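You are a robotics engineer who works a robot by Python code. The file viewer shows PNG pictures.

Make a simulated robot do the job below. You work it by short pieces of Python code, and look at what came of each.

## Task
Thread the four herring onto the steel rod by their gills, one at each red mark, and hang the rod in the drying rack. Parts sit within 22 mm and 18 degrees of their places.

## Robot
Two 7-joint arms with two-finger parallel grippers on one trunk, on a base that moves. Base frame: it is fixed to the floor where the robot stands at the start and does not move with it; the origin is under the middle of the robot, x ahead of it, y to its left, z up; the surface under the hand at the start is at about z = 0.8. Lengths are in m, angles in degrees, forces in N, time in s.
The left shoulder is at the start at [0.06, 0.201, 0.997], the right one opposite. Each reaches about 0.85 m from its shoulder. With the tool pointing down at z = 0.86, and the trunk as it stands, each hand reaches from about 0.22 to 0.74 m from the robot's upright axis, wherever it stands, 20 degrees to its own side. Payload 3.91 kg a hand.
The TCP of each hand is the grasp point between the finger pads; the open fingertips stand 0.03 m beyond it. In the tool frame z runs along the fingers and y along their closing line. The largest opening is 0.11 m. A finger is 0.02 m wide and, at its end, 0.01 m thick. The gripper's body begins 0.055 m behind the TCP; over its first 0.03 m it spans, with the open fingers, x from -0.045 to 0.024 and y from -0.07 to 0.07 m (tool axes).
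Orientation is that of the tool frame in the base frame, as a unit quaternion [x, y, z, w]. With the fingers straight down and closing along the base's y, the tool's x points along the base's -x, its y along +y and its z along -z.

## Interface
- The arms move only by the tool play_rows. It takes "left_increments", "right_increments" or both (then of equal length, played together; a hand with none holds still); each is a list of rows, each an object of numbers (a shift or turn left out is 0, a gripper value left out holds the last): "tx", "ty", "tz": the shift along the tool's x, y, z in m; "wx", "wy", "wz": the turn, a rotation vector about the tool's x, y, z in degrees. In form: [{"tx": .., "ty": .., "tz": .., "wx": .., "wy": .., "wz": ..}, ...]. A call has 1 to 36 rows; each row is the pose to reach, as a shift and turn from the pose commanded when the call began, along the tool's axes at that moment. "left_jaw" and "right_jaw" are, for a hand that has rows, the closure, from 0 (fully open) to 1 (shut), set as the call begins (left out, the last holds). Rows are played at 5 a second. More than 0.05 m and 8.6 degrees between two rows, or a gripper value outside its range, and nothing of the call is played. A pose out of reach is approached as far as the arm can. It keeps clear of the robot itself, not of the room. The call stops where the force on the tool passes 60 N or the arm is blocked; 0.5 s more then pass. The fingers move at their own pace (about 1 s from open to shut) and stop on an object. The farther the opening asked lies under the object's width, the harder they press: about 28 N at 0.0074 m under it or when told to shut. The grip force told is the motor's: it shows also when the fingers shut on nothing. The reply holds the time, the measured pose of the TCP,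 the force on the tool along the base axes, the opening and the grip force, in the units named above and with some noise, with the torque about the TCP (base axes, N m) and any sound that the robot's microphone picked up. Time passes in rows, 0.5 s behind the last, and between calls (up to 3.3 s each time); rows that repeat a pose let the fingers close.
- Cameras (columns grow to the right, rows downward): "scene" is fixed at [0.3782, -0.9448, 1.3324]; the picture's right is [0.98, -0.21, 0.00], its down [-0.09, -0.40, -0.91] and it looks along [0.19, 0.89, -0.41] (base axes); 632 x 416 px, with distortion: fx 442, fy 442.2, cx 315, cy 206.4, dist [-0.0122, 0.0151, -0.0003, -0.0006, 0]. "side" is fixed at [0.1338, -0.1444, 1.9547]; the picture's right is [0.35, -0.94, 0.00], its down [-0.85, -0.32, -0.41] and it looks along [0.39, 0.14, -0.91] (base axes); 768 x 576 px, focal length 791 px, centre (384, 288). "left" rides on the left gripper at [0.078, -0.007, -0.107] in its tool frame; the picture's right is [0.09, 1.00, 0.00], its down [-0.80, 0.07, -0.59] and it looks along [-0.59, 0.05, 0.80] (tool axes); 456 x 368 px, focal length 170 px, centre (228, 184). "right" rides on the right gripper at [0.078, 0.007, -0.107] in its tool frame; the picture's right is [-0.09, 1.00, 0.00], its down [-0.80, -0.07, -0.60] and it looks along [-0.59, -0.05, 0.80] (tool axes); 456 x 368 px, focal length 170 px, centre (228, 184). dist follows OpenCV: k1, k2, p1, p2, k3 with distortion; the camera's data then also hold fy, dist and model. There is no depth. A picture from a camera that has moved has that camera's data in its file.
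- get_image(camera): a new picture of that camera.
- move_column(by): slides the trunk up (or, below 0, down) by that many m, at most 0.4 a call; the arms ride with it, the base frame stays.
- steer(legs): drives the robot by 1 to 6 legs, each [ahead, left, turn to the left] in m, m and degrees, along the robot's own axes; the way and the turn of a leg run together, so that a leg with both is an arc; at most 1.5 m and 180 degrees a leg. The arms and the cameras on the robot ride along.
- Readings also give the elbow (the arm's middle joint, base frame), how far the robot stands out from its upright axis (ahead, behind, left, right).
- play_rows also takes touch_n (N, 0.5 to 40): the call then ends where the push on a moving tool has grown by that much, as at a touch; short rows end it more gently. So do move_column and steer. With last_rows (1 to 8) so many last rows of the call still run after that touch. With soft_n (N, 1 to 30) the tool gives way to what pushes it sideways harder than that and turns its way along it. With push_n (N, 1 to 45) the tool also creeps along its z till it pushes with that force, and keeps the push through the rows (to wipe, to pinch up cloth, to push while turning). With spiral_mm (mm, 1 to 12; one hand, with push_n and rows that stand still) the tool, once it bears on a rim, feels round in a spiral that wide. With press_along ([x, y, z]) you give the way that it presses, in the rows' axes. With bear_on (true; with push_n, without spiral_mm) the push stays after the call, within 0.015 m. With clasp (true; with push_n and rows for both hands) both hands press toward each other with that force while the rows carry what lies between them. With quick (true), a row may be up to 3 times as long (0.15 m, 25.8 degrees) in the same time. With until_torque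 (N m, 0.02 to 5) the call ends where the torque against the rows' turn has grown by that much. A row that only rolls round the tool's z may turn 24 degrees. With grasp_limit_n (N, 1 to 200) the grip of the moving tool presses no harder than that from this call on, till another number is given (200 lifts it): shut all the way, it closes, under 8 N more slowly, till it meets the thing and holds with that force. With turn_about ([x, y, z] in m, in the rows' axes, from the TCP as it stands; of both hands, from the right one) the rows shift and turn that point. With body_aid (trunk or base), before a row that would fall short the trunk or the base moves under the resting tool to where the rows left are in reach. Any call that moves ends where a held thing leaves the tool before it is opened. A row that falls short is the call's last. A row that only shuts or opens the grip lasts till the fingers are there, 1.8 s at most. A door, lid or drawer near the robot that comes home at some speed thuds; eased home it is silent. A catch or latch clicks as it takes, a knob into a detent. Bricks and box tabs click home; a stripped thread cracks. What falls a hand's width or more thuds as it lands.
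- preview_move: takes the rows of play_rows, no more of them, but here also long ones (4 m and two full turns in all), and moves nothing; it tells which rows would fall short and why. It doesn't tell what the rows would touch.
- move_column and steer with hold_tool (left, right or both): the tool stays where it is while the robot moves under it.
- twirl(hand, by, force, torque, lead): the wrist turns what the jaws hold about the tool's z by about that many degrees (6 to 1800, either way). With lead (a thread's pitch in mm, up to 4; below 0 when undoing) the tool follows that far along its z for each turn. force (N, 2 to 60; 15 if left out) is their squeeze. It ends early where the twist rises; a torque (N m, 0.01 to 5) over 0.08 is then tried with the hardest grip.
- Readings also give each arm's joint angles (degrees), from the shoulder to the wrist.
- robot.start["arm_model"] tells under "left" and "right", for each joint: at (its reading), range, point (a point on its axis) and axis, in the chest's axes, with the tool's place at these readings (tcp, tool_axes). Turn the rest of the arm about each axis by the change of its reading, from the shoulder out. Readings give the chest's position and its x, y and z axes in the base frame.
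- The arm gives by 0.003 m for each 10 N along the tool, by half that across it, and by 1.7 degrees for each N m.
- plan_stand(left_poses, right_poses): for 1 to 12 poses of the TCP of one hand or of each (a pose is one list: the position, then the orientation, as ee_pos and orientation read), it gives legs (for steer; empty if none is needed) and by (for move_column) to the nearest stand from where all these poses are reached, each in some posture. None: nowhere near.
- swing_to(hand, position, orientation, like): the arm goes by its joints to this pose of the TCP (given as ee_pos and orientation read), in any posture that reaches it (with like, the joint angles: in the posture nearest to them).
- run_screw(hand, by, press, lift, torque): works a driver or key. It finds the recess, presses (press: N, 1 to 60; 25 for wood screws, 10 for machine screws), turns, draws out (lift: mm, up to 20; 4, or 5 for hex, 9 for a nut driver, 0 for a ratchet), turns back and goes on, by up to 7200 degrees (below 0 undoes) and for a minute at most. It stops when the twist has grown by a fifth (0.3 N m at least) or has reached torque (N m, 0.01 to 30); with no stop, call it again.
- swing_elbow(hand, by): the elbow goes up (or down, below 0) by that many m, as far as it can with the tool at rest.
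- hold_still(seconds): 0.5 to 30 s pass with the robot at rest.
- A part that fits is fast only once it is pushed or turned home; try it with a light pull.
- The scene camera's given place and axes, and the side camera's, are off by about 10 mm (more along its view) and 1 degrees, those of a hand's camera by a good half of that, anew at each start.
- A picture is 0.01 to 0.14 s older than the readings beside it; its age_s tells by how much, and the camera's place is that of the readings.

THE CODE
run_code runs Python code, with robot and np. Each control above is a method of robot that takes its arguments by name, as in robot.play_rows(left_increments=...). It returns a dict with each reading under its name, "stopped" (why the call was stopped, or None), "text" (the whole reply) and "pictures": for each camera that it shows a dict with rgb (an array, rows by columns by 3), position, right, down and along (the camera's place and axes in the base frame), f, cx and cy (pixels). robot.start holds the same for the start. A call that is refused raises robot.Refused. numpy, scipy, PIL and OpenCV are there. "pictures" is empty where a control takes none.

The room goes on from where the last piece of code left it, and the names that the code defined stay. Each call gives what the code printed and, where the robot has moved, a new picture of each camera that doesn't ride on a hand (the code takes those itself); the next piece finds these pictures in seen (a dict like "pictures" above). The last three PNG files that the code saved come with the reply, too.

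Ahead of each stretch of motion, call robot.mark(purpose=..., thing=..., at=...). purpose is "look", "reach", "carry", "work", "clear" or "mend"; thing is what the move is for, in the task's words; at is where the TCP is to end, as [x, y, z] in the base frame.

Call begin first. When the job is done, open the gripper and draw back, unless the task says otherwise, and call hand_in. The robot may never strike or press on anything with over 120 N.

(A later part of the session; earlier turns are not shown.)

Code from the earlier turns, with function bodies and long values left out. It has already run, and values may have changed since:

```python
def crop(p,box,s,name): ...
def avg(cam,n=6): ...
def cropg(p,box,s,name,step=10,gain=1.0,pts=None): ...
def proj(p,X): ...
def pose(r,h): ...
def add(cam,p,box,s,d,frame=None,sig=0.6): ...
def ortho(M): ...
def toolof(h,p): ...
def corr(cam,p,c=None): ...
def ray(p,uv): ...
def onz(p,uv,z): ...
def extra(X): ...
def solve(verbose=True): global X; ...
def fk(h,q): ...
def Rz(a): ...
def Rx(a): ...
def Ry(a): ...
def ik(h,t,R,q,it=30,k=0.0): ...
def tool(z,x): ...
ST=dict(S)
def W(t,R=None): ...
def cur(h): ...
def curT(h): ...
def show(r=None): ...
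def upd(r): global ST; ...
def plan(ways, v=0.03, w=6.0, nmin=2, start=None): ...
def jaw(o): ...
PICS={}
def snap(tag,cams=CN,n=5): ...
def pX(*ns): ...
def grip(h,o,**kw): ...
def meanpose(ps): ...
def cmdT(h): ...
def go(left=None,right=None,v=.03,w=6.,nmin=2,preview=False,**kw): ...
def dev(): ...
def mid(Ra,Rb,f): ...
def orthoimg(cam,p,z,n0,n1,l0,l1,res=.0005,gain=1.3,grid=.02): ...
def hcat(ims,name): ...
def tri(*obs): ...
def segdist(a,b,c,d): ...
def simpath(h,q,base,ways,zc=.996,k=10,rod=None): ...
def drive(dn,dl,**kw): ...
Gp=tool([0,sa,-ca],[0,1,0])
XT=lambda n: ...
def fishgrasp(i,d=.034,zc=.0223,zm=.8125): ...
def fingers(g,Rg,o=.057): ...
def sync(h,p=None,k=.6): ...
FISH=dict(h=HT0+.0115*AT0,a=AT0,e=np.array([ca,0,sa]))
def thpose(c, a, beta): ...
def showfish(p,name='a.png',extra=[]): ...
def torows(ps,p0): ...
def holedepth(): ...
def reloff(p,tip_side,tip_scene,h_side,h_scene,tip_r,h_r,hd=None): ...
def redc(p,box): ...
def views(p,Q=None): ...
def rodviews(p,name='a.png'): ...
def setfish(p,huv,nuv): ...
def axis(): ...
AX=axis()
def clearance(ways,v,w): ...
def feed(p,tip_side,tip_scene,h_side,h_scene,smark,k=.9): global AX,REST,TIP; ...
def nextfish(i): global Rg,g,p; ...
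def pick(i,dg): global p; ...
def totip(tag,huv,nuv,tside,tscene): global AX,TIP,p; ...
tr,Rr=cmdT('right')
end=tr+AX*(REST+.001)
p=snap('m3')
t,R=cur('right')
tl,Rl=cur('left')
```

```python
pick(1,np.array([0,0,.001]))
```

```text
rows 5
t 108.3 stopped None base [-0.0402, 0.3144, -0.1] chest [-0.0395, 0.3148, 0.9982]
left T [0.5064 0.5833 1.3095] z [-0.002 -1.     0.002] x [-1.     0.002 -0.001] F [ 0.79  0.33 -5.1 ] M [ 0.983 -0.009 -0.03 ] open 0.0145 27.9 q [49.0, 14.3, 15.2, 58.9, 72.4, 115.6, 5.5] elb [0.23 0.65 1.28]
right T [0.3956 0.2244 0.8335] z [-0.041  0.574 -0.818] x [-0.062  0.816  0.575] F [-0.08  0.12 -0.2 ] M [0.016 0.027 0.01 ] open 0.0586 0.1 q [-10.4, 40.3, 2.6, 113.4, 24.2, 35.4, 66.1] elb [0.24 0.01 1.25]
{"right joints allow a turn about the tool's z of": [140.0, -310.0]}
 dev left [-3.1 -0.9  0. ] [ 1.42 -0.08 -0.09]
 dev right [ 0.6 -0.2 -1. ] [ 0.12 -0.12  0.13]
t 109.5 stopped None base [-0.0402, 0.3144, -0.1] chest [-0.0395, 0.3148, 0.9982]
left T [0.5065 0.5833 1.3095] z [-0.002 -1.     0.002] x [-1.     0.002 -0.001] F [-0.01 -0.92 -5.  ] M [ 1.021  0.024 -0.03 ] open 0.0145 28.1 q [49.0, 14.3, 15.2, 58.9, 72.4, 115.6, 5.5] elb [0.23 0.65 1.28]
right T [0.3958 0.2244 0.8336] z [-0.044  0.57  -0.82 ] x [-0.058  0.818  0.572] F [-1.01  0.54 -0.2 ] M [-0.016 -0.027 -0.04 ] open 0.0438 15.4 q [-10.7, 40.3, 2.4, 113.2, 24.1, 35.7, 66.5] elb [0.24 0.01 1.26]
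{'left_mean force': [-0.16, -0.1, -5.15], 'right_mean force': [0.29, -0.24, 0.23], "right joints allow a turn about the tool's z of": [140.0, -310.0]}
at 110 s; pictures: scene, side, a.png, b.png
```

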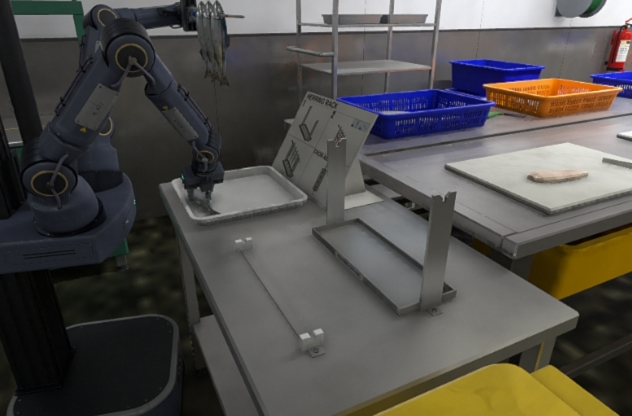

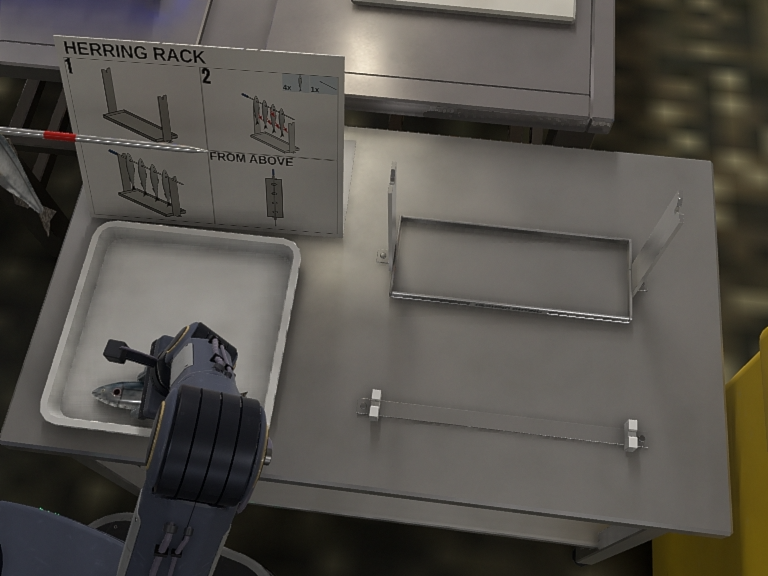

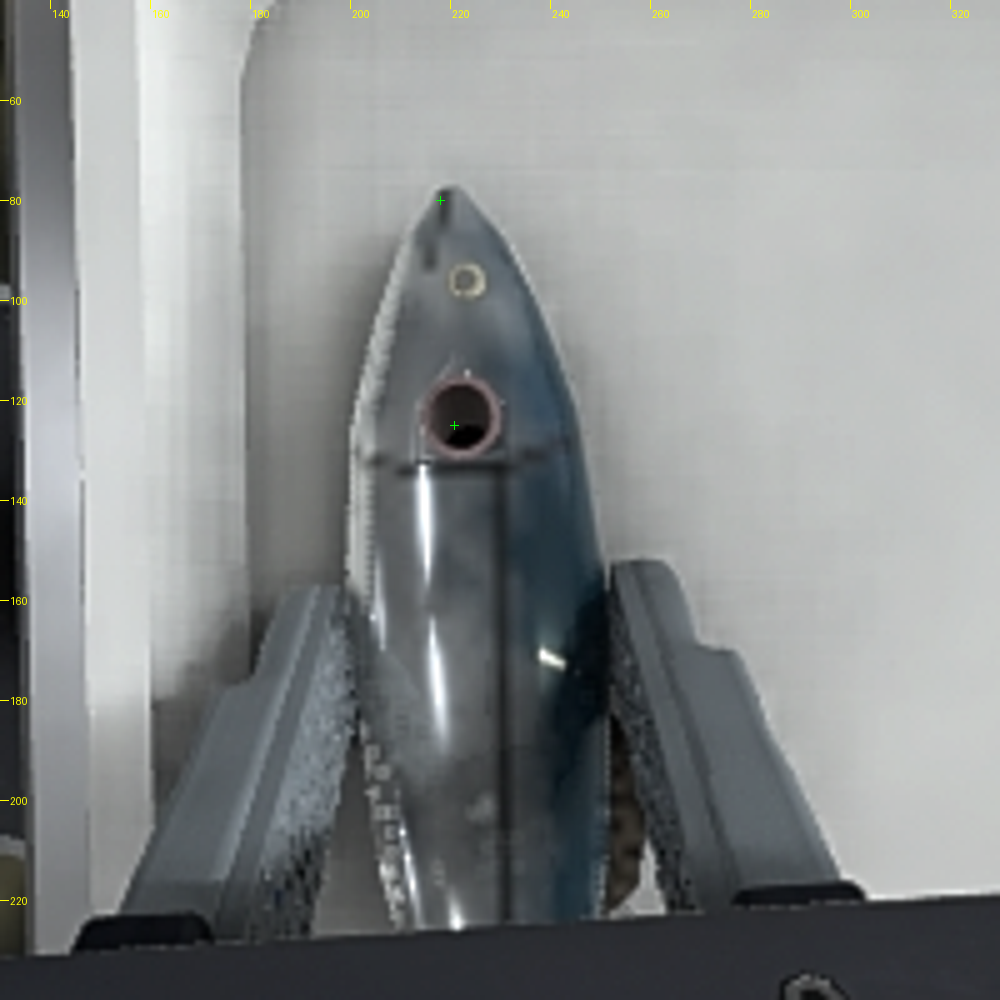

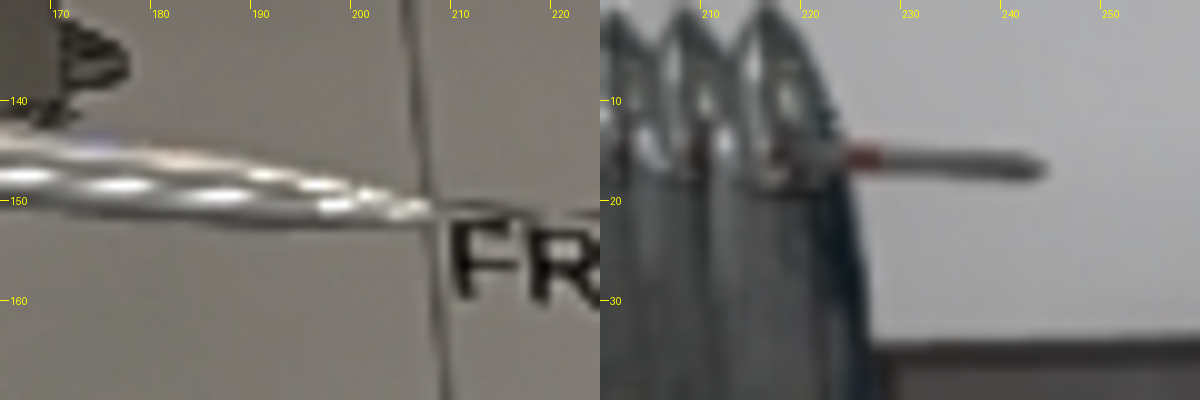

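```python
OFF=np.array([.001,-.001,-.004])
totip('line1',(222.5,123.1),(219.6,77.2),(208.3,151.1),(244.8,16.8))
```

```text
{'h': array([0.0281, 0.001 , 0.043 ]), 'a': array([-0.5741,  0.0025,  0.8188]), 'e': array([0.8188, 0.0028, 0.5741])}
[0.5115 0.0536 1.3061] [np.float64(0.3), np.float64(0.3)] [-0.0061  0.9999  0.0083]
21 0.009271611891457015
rows 21
every row is in reach
rows 21
t 114.1 stopped None base [-0.0402, 0.3144, -0.1] chest [-0.039, 0.3142, 0.9966]
left T [0.5066 0.5825 1.3099] z [-0.002 -1.     0.002] x [-1.     0.002 -0.001] F [ 0.   0.  -4.8] M [ 1.    -0.023 -0.01 ] open 0.0145 28.3 q [49.0, 14.3, 15.2, 58.7, 72.5, 115.6, 5.7] elb [0.23 0.65 1.28]
right T [0.5116 0.0152 1.2646] z [-0.008  0.817  0.577] x [ 0.006 -0.577  0.817] F [ 0.   0.  -1.8] M [-0.017  0.014  0.   ] open 0.0433 15.2 q [26.6, 42.8, 32.8, 63.2, 82.2, 100.9, 86.9] elb [ 0.2  -0.12  1.2 ]
{"right joints allow a turn about the tool's z of": [80.0, -260.0]}
 dev left [-2.9 -1.7  0.4] [ 1.42 -0.08 -0.09]
 dev right [1.6 1.3 2.5] [-0.29  0.17  0.1 ]
at 114 s; pictures: scene, side, a.png, b.png
```

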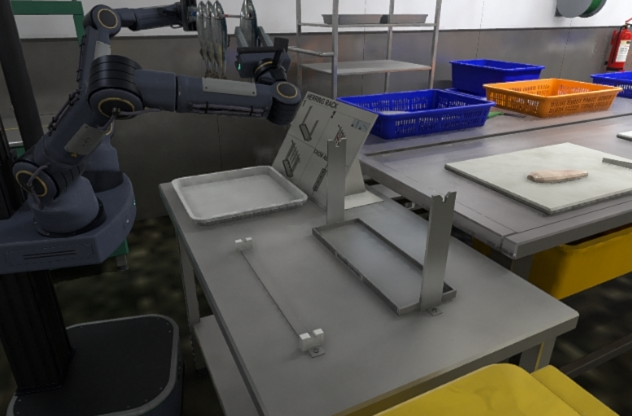

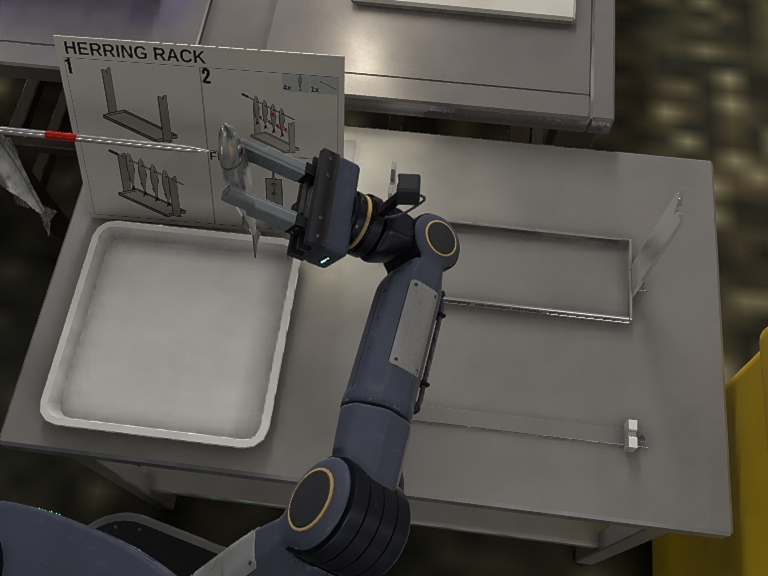

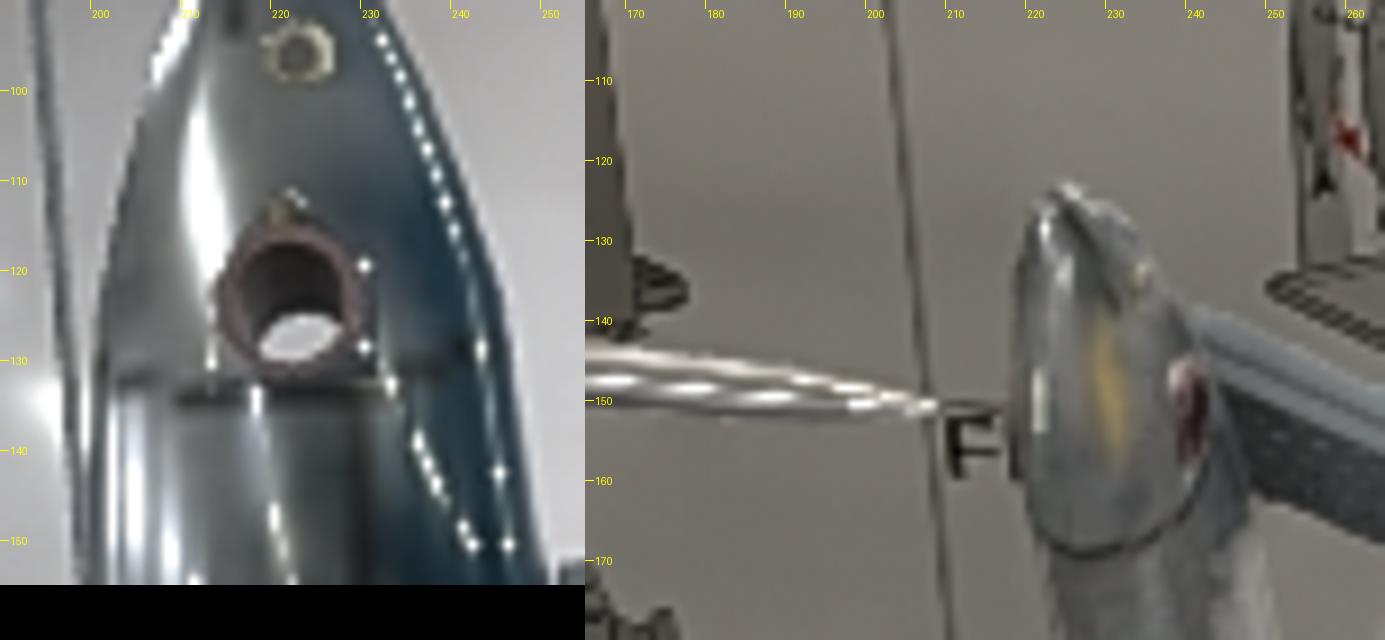

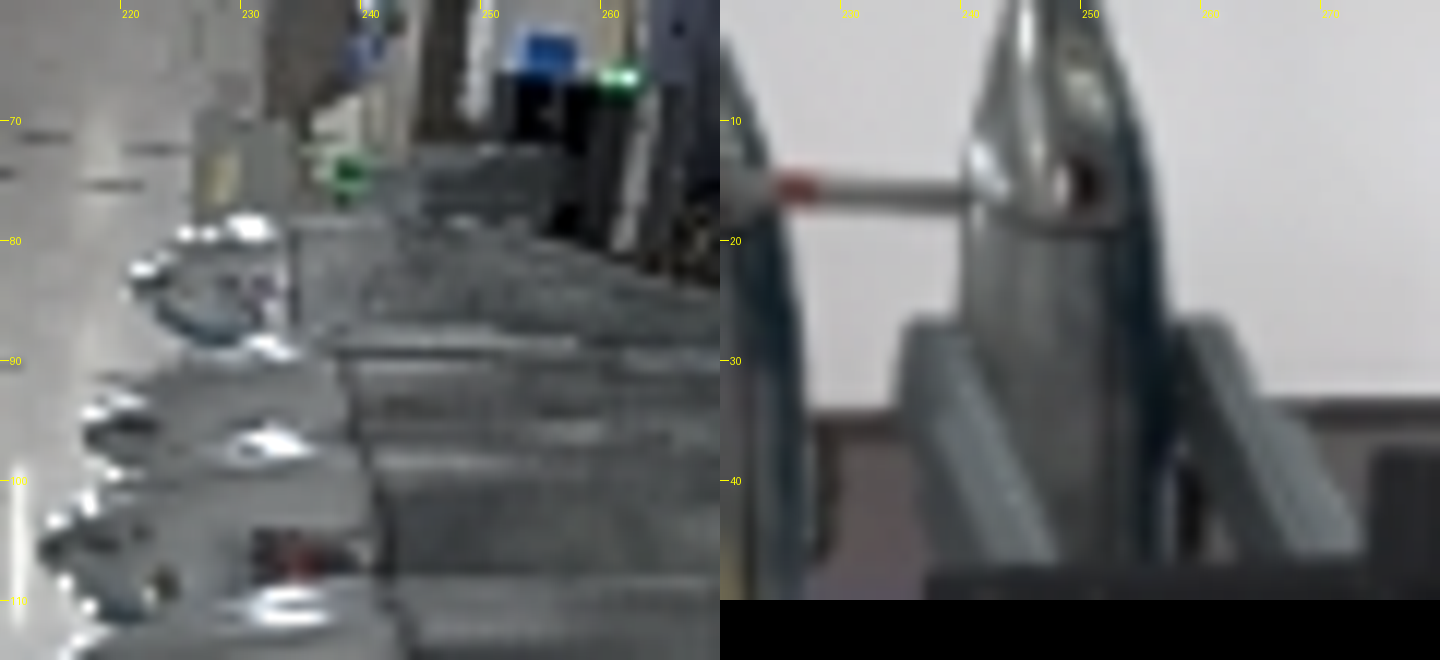

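```python
feed(p,(209.1,151.0),(244.9,16.7),(240.8,151.0),(250.4,15.4),.1445,k=.6)
p=snap('in1'); views(p)
```

```text
[0.5116 0.0527 1.3063] [np.float64(0.3), np.float64(0.3)] [0.5139 0.0216 1.3091] [np.float64(0.3), np.float64(0.3)] [-2.3521 31.1414 -2.8044] [-2.1607  0.0107 -3.049 ]
rows 14
t 117.4 stopped None base [-0.0402, 0.3144, -0.1] chest [-0.039, 0.3143, 0.9966]
left T [0.5065 0.5826 1.3099] z [-0.002 -1.     0.002] x [-1.     0.002 -0.001] F [-1.37 -0.61 -5.8 ] M [0.975 0.003 0.02 ] open 0.0145 27.8 q [49.0, 14.3, 15.2, 58.7, 72.5, 115.6, 5.7] elb [0.23 0.65 1.28]
right T [0.5083 0.0649 1.2614] z [-0.006  0.818  0.575] x [ 0.006 -0.575  0.818] F [ 0.22  0.05 -1.5 ] M [-0.031 -0.044  0.01 ] open 0.0433 14.8 q [24.0, 40.9, 33.6, 70.8, 82.4, 96.6, 80.5] elb [ 0.2  -0.11  1.2 ]
{"right joints allow a turn about the tool's z of": [90.0, -250.0]}
 dev left [-2.9 -1.6  0.4] [ 1.42 -0.08 -0.09]
 dev right [-0.2  1.   0.8] [-0.39  0.22 -0.01]
at 117 s; pictures: scene, side, a.png, b.png
```

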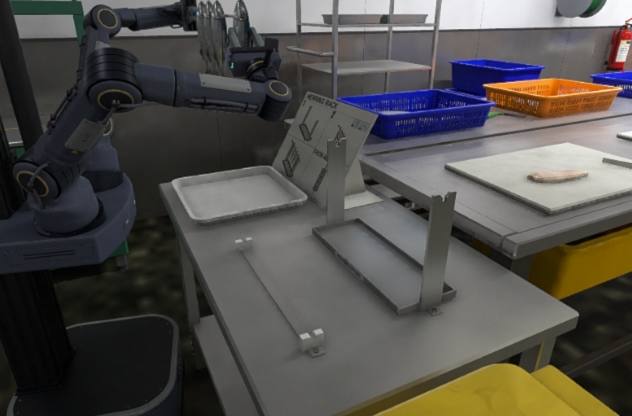

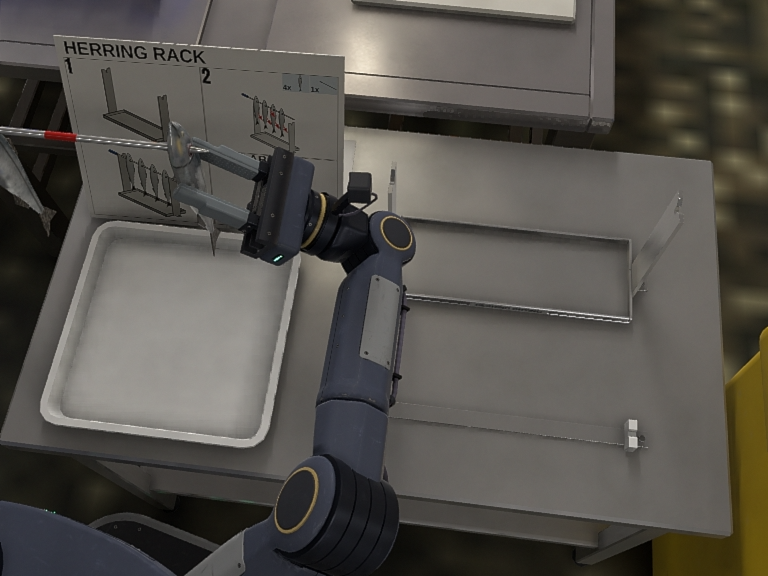

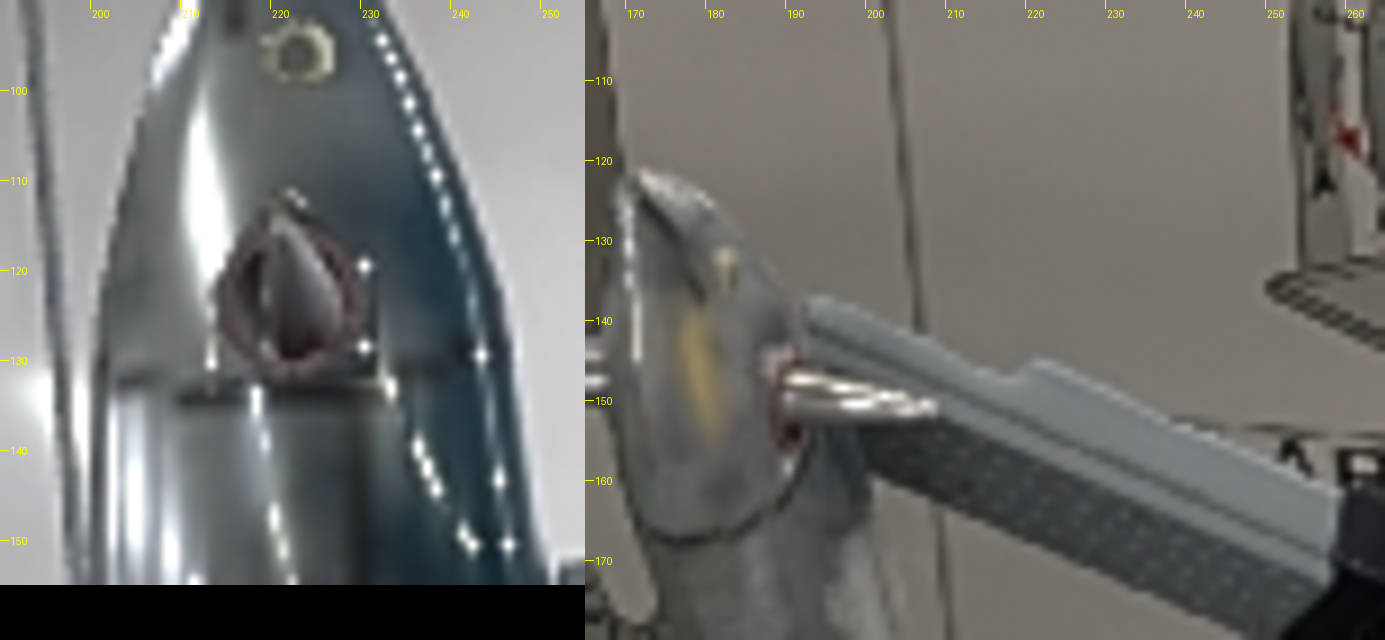

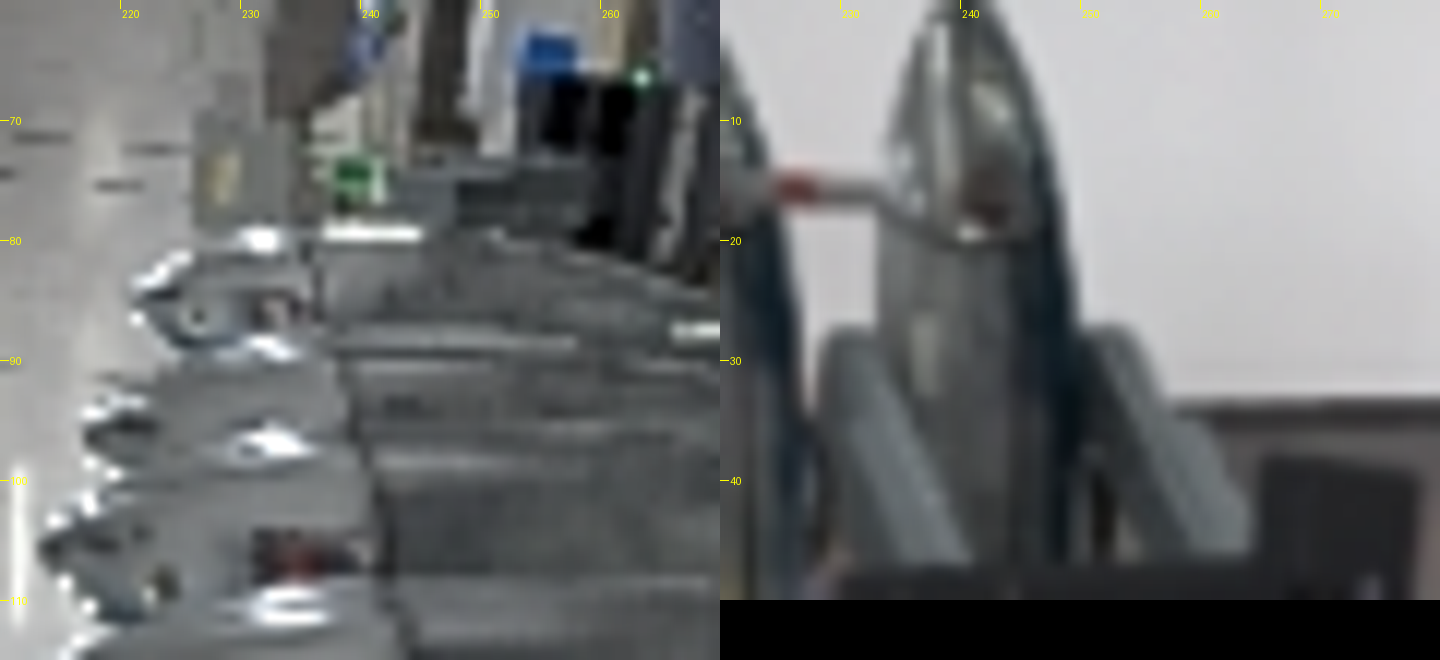

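```python
tr,Rr=cmdT('right'); end=tr+AX*(REST+.001)
go(right=[(end-AX*.025+[.002,0,-.002],Rr),(end+[.002,0,-.0105],Rr)],v=.014)
p=snap('m4'); rodviews(p)
t,R=cur('right'); tl,Rl=cur('left'); print('hole in left tool',Rl.T@(t+R@FISH['h']-tl))
hcat([cropg(p['side'],(0,90,240,250),4,None,10,1.3),cropg(p['scene'],(190,0,260,50),8,None,10,1.0)],'b.png')
```

```text
rows 12
t 120.2 stopped None base [-0.0402, 0.3144, -0.1] chest [-0.039, 0.3146, 0.9966]
left T [0.5066 0.5832 1.3096] z [-0.    -1.    -0.007] x [-1.     0.    -0.001] F [-0.63  1.27 -6.4 ] M [ 1.342 -0.009 -0.04 ] open 0.0143 27.5 q [48.8, 14.4, 15.1, 58.3, 72.0, 115.8, 5.8] elb [0.23 0.65 1.28]
right T [0.5105 0.1794 1.2522] z [-0.005  0.816  0.578] x [ 0.006 -0.578  0.816] F [-1.26 -0.12 -0.3 ] M [0. 0. 0.] open 0.0433 14.7 q [15.0, 41.3, 35.8, 81.1, 84.6, 85.2, 67.7] elb [ 0.22 -0.08  1.22]
{"right joints allow a turn about the tool's z of": [100.0, -240.0]}
 dev left [-2.9 -1.1  0.1] [ 1.91 -0.05 -0.01]
 dev right [ 0.8 -0.7  1.1] [-0.24  0.27 -0.06]
hole in left tool [-0.0049  0.0069  0.385 ]
at 120 s; pictures: scene, side, a.png, b.png
```

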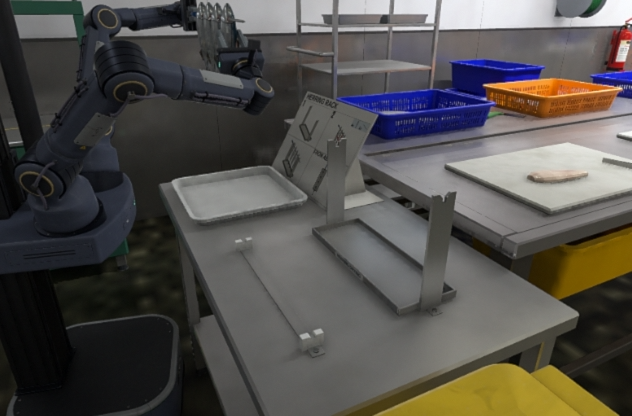

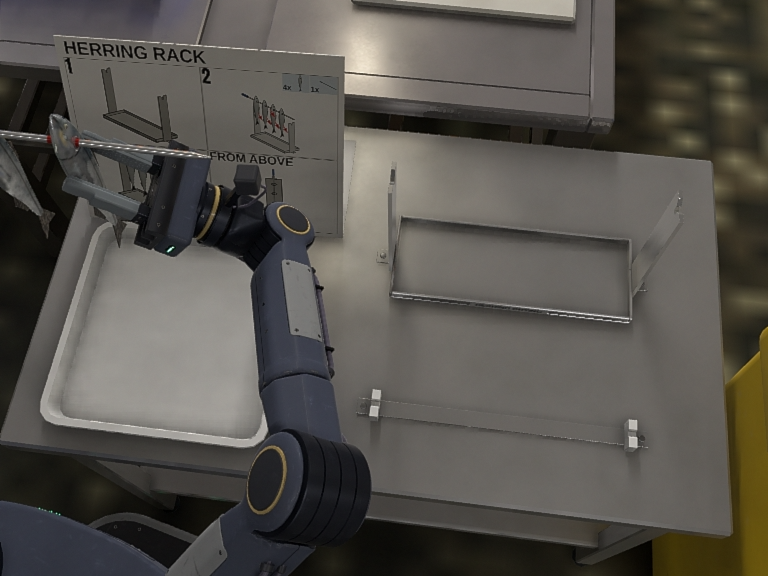

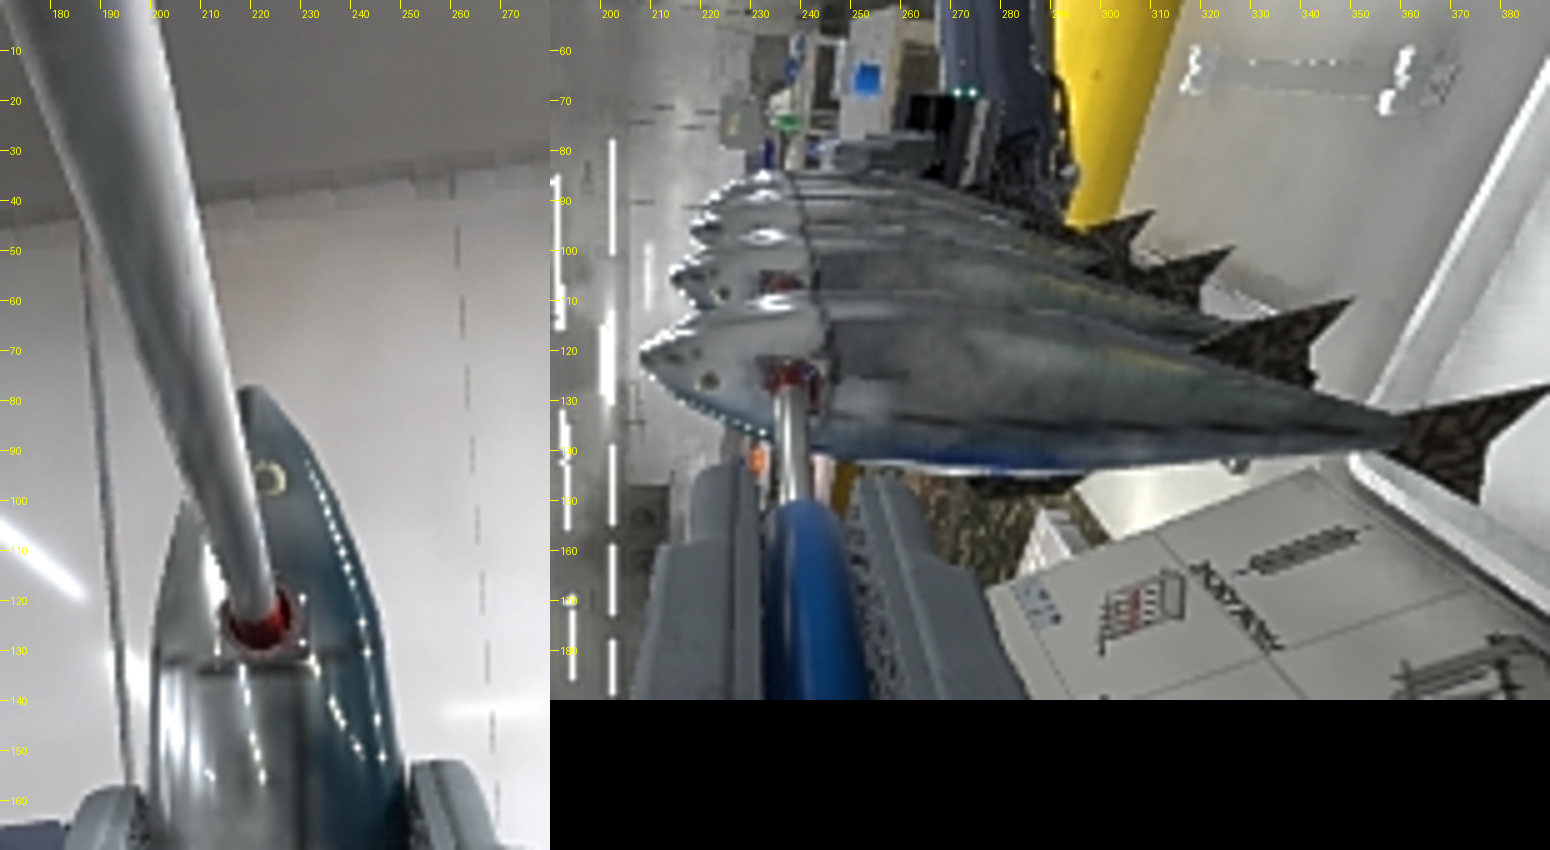

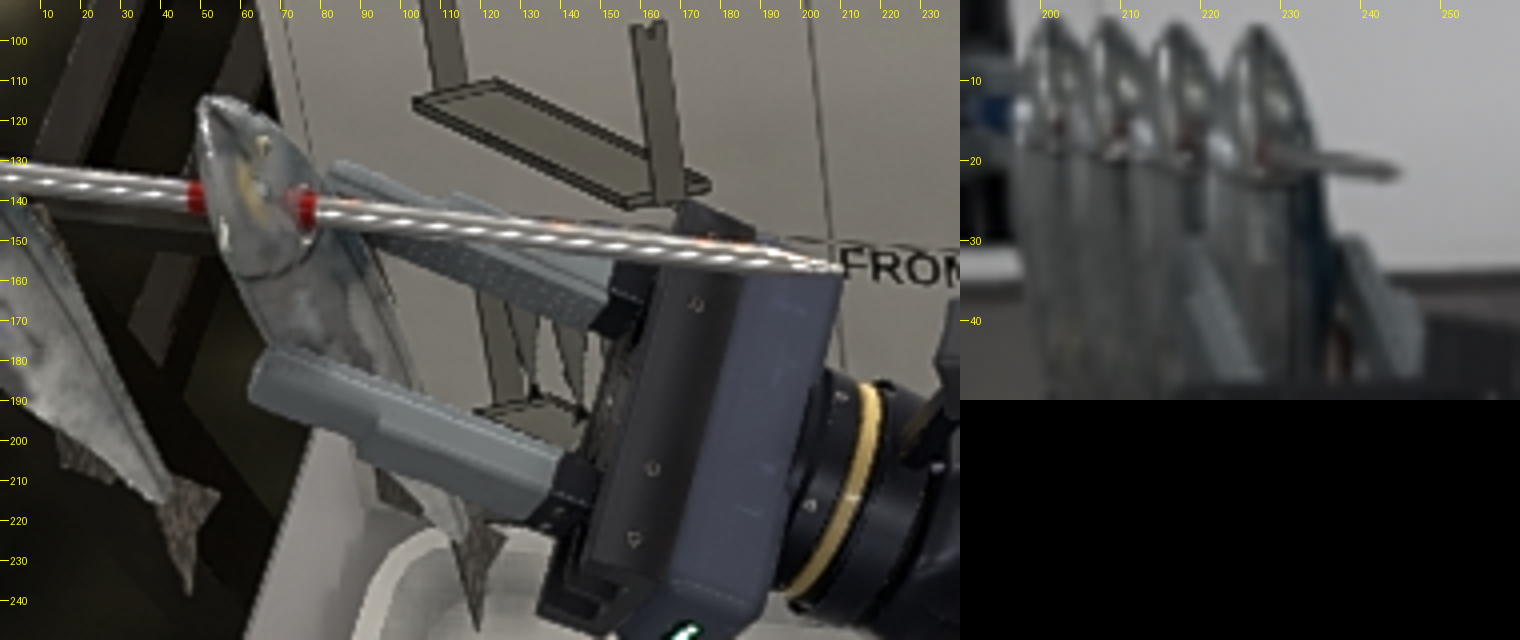

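```python
tr,Rr=cmdT('right')
ways=[(tr+[0,-.05,-.035],Rr),([.34,.0,1.03],Rx(5)@Gp)]
r=go(right=ways,v=.035,w=8,preview=True); assert 'every row' in r['text']
robot.mark(purpose='clear',thing='herring',at=list(W(ways[-1][0])))
grip('right',.07)
if ST['left_opening']<.0155:
    go(right=ways,v=.035,w=8)
p=snap('loaded')
hcat([cropg(p['side'],(0,90,240,250),4,None,10,1.3),cropg(p['scene'],(185,0,260,95),7,None,10,1.0)],'a.png')
hcat([cropg(p['scene'],(320,130,355,160),18,None,5,1.3),cropg(p['scene'],(425,185,465,215),18,None,5,1.3)],'b.png')
hcat([cropg(PICS['pre_rod']['side'],(100,140,200,225),9,None,10,1.4),cropg(PICS['pre_rod']['side'],(250,160,300,232),11,None,10,1.4)],'c.png')
tl,Rl=cmdT('left'); Rl2=Rx(-1.6)@Rl
go(left=[([.56,.2,1.16],Rl2),([.585,-.043,1.075],Rl2),([.672,-.043,1.06],Rl2),([.672,-.043,1.02],Rl2)],v=.04,preview=True)
pX('pln','plf','prn','prf')
```

```text
rows 16
every row is in reach
t 121.0 stopped None base [-0.0402, 0.3144, -0.1] chest [-0.039, 0.3146, 0.9966]
left T [0.5065 0.5831 1.3096] z [-0.    -1.    -0.011] x [-1.     0.    -0.001] F [ 0.47 -0.62 -6.2 ] M [ 1.433  0.032 -0.01 ] open 0.0144 28.0 q [48.8, 14.4, 15.1, 58.3, 71.8, 115.7, 5.8] elb [0.23 0.65 1.28]
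right T [0.5105 0.179  1.2519] z [-0.006  0.817  0.577] x [ 0.007 -0.577  0.817] F [0.79 0.33 0.9 ] M [-0.019  0.004  0.   ] open 0.0705 0.1 q [15.0, 41.3, 35.7, 81.1, 84.6, 85.2, 67.7] elb [ 0.22 -0.08  1.22]
{'left_mean force': [-0.03, -0.29, -6.16], 'right_mean force': [-0.11, 0.01, -0.23], "right joints allow a turn about the tool's z of": [100.0, -240.0]}
rows 16
t 124.7 stopped None base [-0.0402, 0.3144, -0.1] chest [-0.0395, 0.3143, 0.9966]
left T [0.5066 0.5825 1.3096] z [-0.    -1.    -0.011] x [-1.     0.    -0.001] F [ 0.54 -0.33 -6.1 ] M [ 1.444 -0.011 -0.02 ] open 0.0144 28.0 q [48.7, 14.5, 15.1, 58.2, 71.8, 115.7, 5.9] elb [0.23 0.65 1.28]
right T [ 0.3388 -0.0021  1.0302] z [-0.001  0.64  -0.769] x [-0.001  0.769  0.64 ] F [ 0.62 -0.86  0.  ] M [ 0.005 -0.022  0.01 ] open 0.0705 0.1 q [26.4, 9.5, 13.1, 98.6, 14.3, 85.0, 62.3] elb [ 0.06 -0.04  1.3 ]
{"right joints allow a turn about the tool's z of": [110.0, -240.0]}
 dev left [-2.9 -1.7  0.1] [ 2.15 -0.08 -0.02]
 dev right [-1.2 -2.1  0.2] [-0.24 -0.02  0.09]
rows 24
every row is in reach
pln [ 0.6477 -0.1026  1.037 ]
plf [ 0.6974 -0.1023  1.0368]
prn [ 0.6464 -0.4819  1.0369]
prf [ 0.6964 -0.4828  1.0365]
at 125 s; pictures: scene, side, a.png, b.png, c.png
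```

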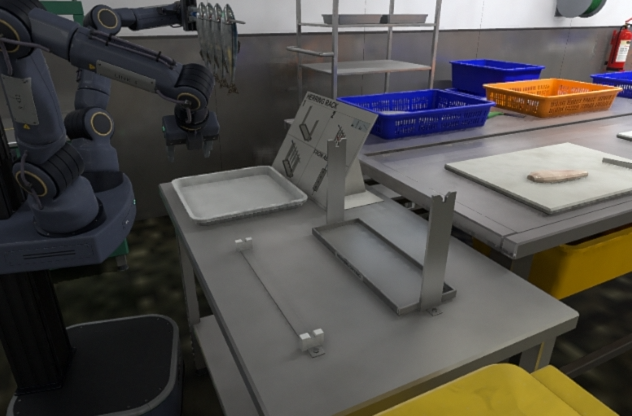

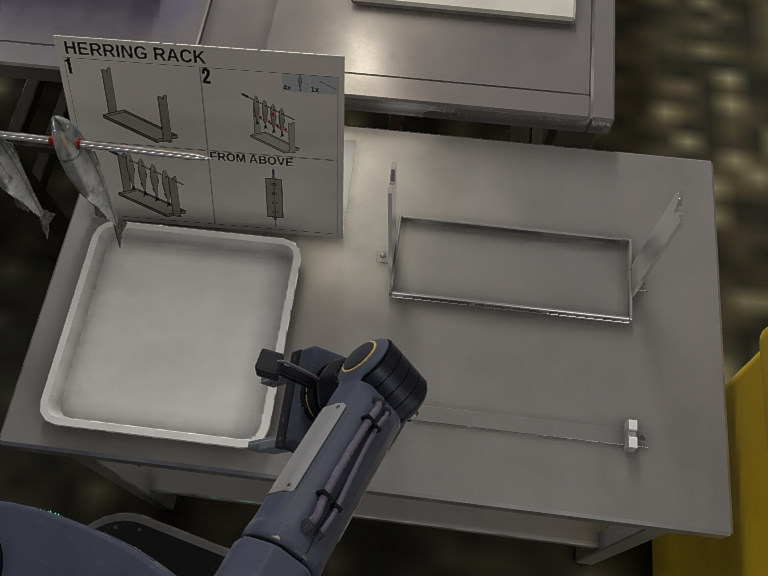

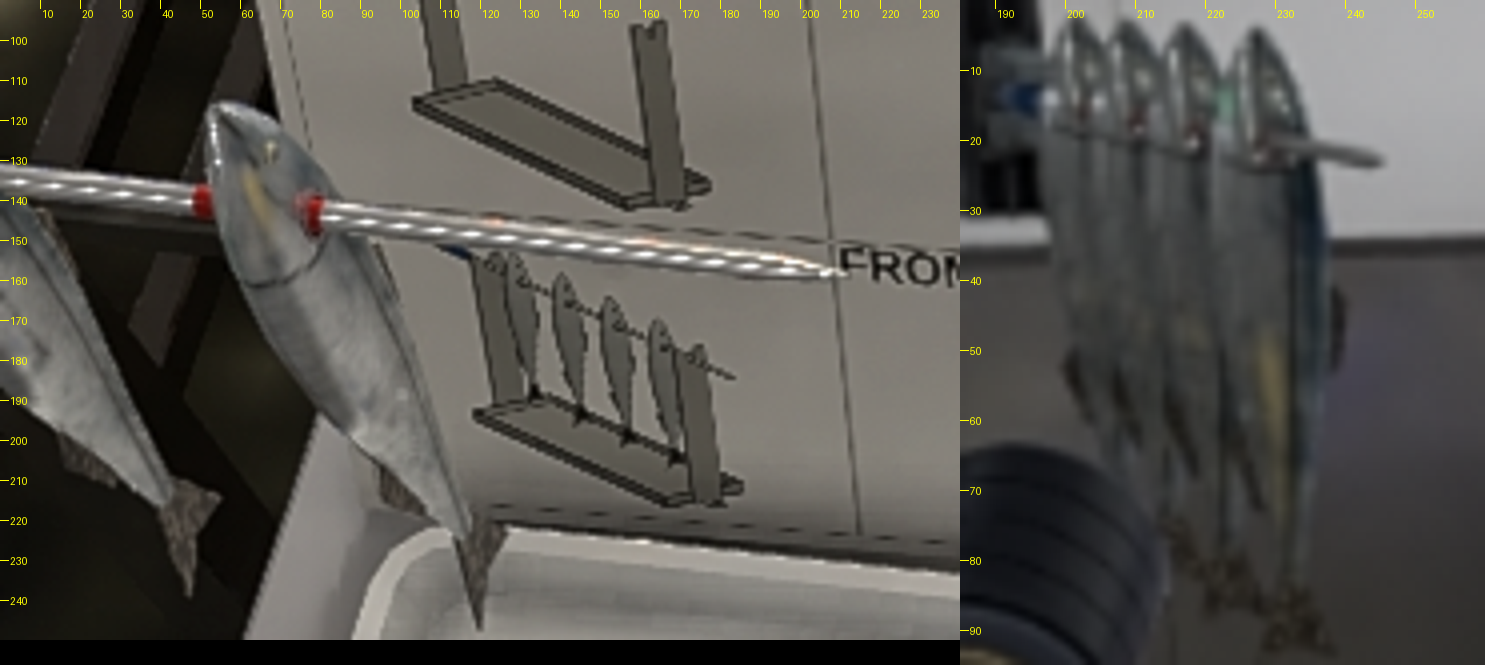

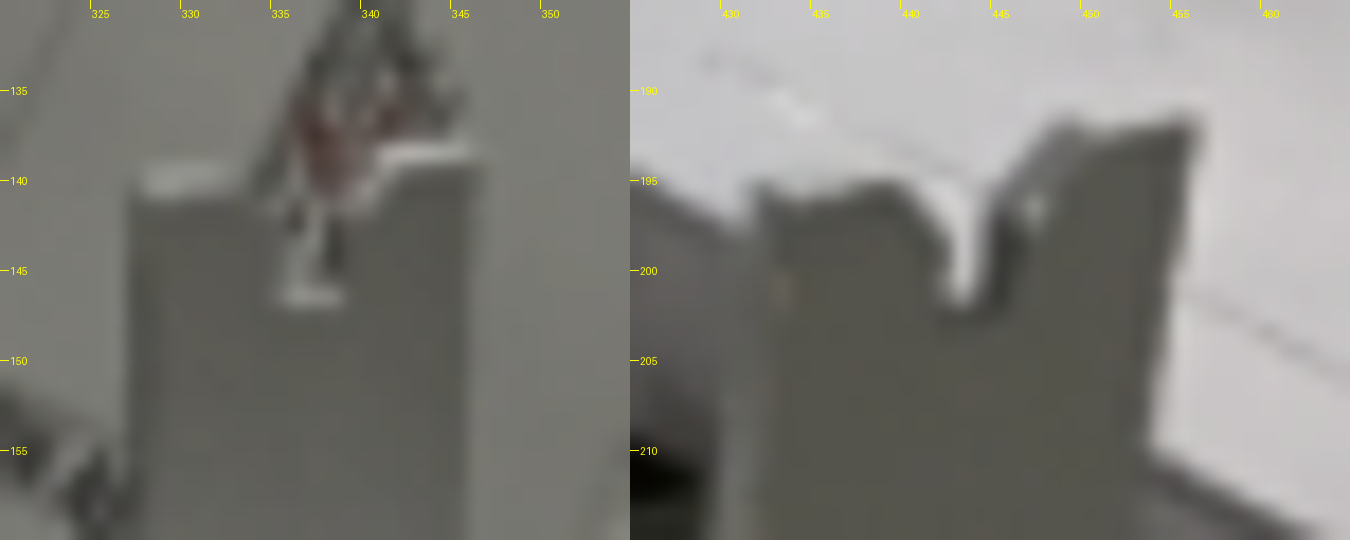

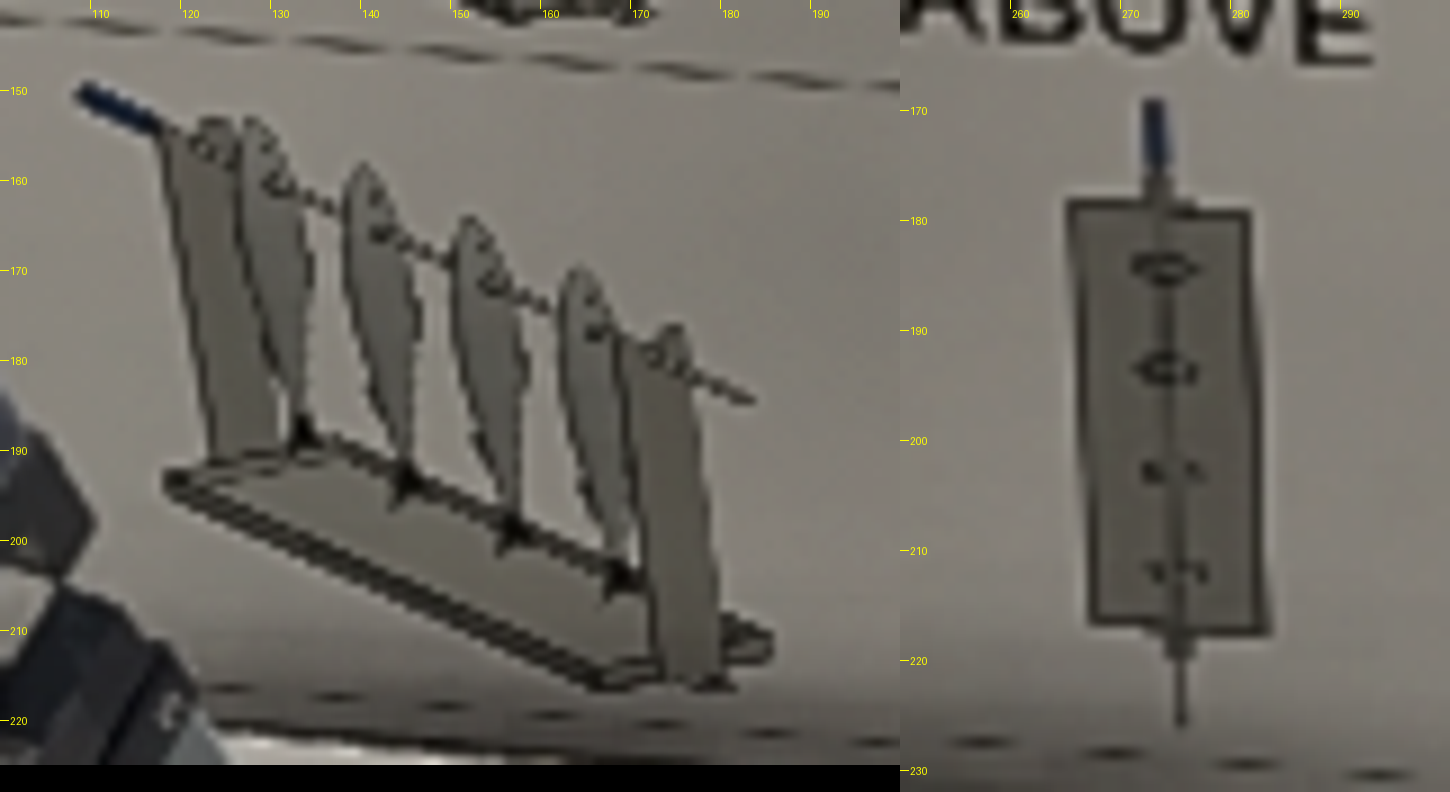

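```python
print(tri(('side',p['side'],(210.5,158.3)),('scene',p['scene'],(245.4,23.1))))
Rl2=Rz(-.5)@Rx(-1.7)@Rl
robot.mark(purpose='carry',thing='steel rod with the herring to the drying rack',at=list(W([.672,-.043,1.024])))
go(left=[([.545,.27,1.19],Rl2),([.595,-.042,1.07],Rl2)],v=.022)
p=snap('front')
def rackviews(p):
    cropg(p['side'],(310,140,768,340),3,'a.png',20,1.3); cropg(p['scene'],(270,90,510,300),5,'b.png',20,1.4)
rackviews(p)
```

```text
(array([0.5123, 0.0545, 1.2927]), [np.float64(0.2), np.float64(0.2)])
rows 34
t 132.1 stopped None base [-0.0402, 0.3144, -0.1] chest [-0.0388, 0.3125, 0.9959]
left T [ 0.5951 -0.0439  1.0703] z [-0.003 -0.999  0.039] x [-1.     0.003 -0.004] F [ 1.16  0.15 -6.5 ] M [1.48  0.011 0.   ] open 0.0149 27.5 q [-12.4, 66.8, 26.3, 56.6, 70.7, 37.8, -28.8] elb [0.42 0.41 1.15]
right T [ 0.3401 -0.003   1.0308] z [ 0.001  0.641 -0.768] x [-0.001  0.768  0.641] F [ 0.2  -0.46 -0.2 ] M [ 0.005 -0.022  0.02 ] open 0.0705 0.1 q [26.4, 9.3, 13.1, 98.7, 14.4, 85.0, 62.4] elb [ 0.06 -0.04  1.3 ]
{"left joints allow a turn about the tool's z of": [200.0, -200.0]}
 dev left [ 0.1 -1.9  0.3] [ 0.98 -0.26  0.34]
 dev right [ 0.1 -3.   0.8] [-0.15 -0.08 -0.01]
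at 133 s; pictures: scene, side, a.png, b.png
```

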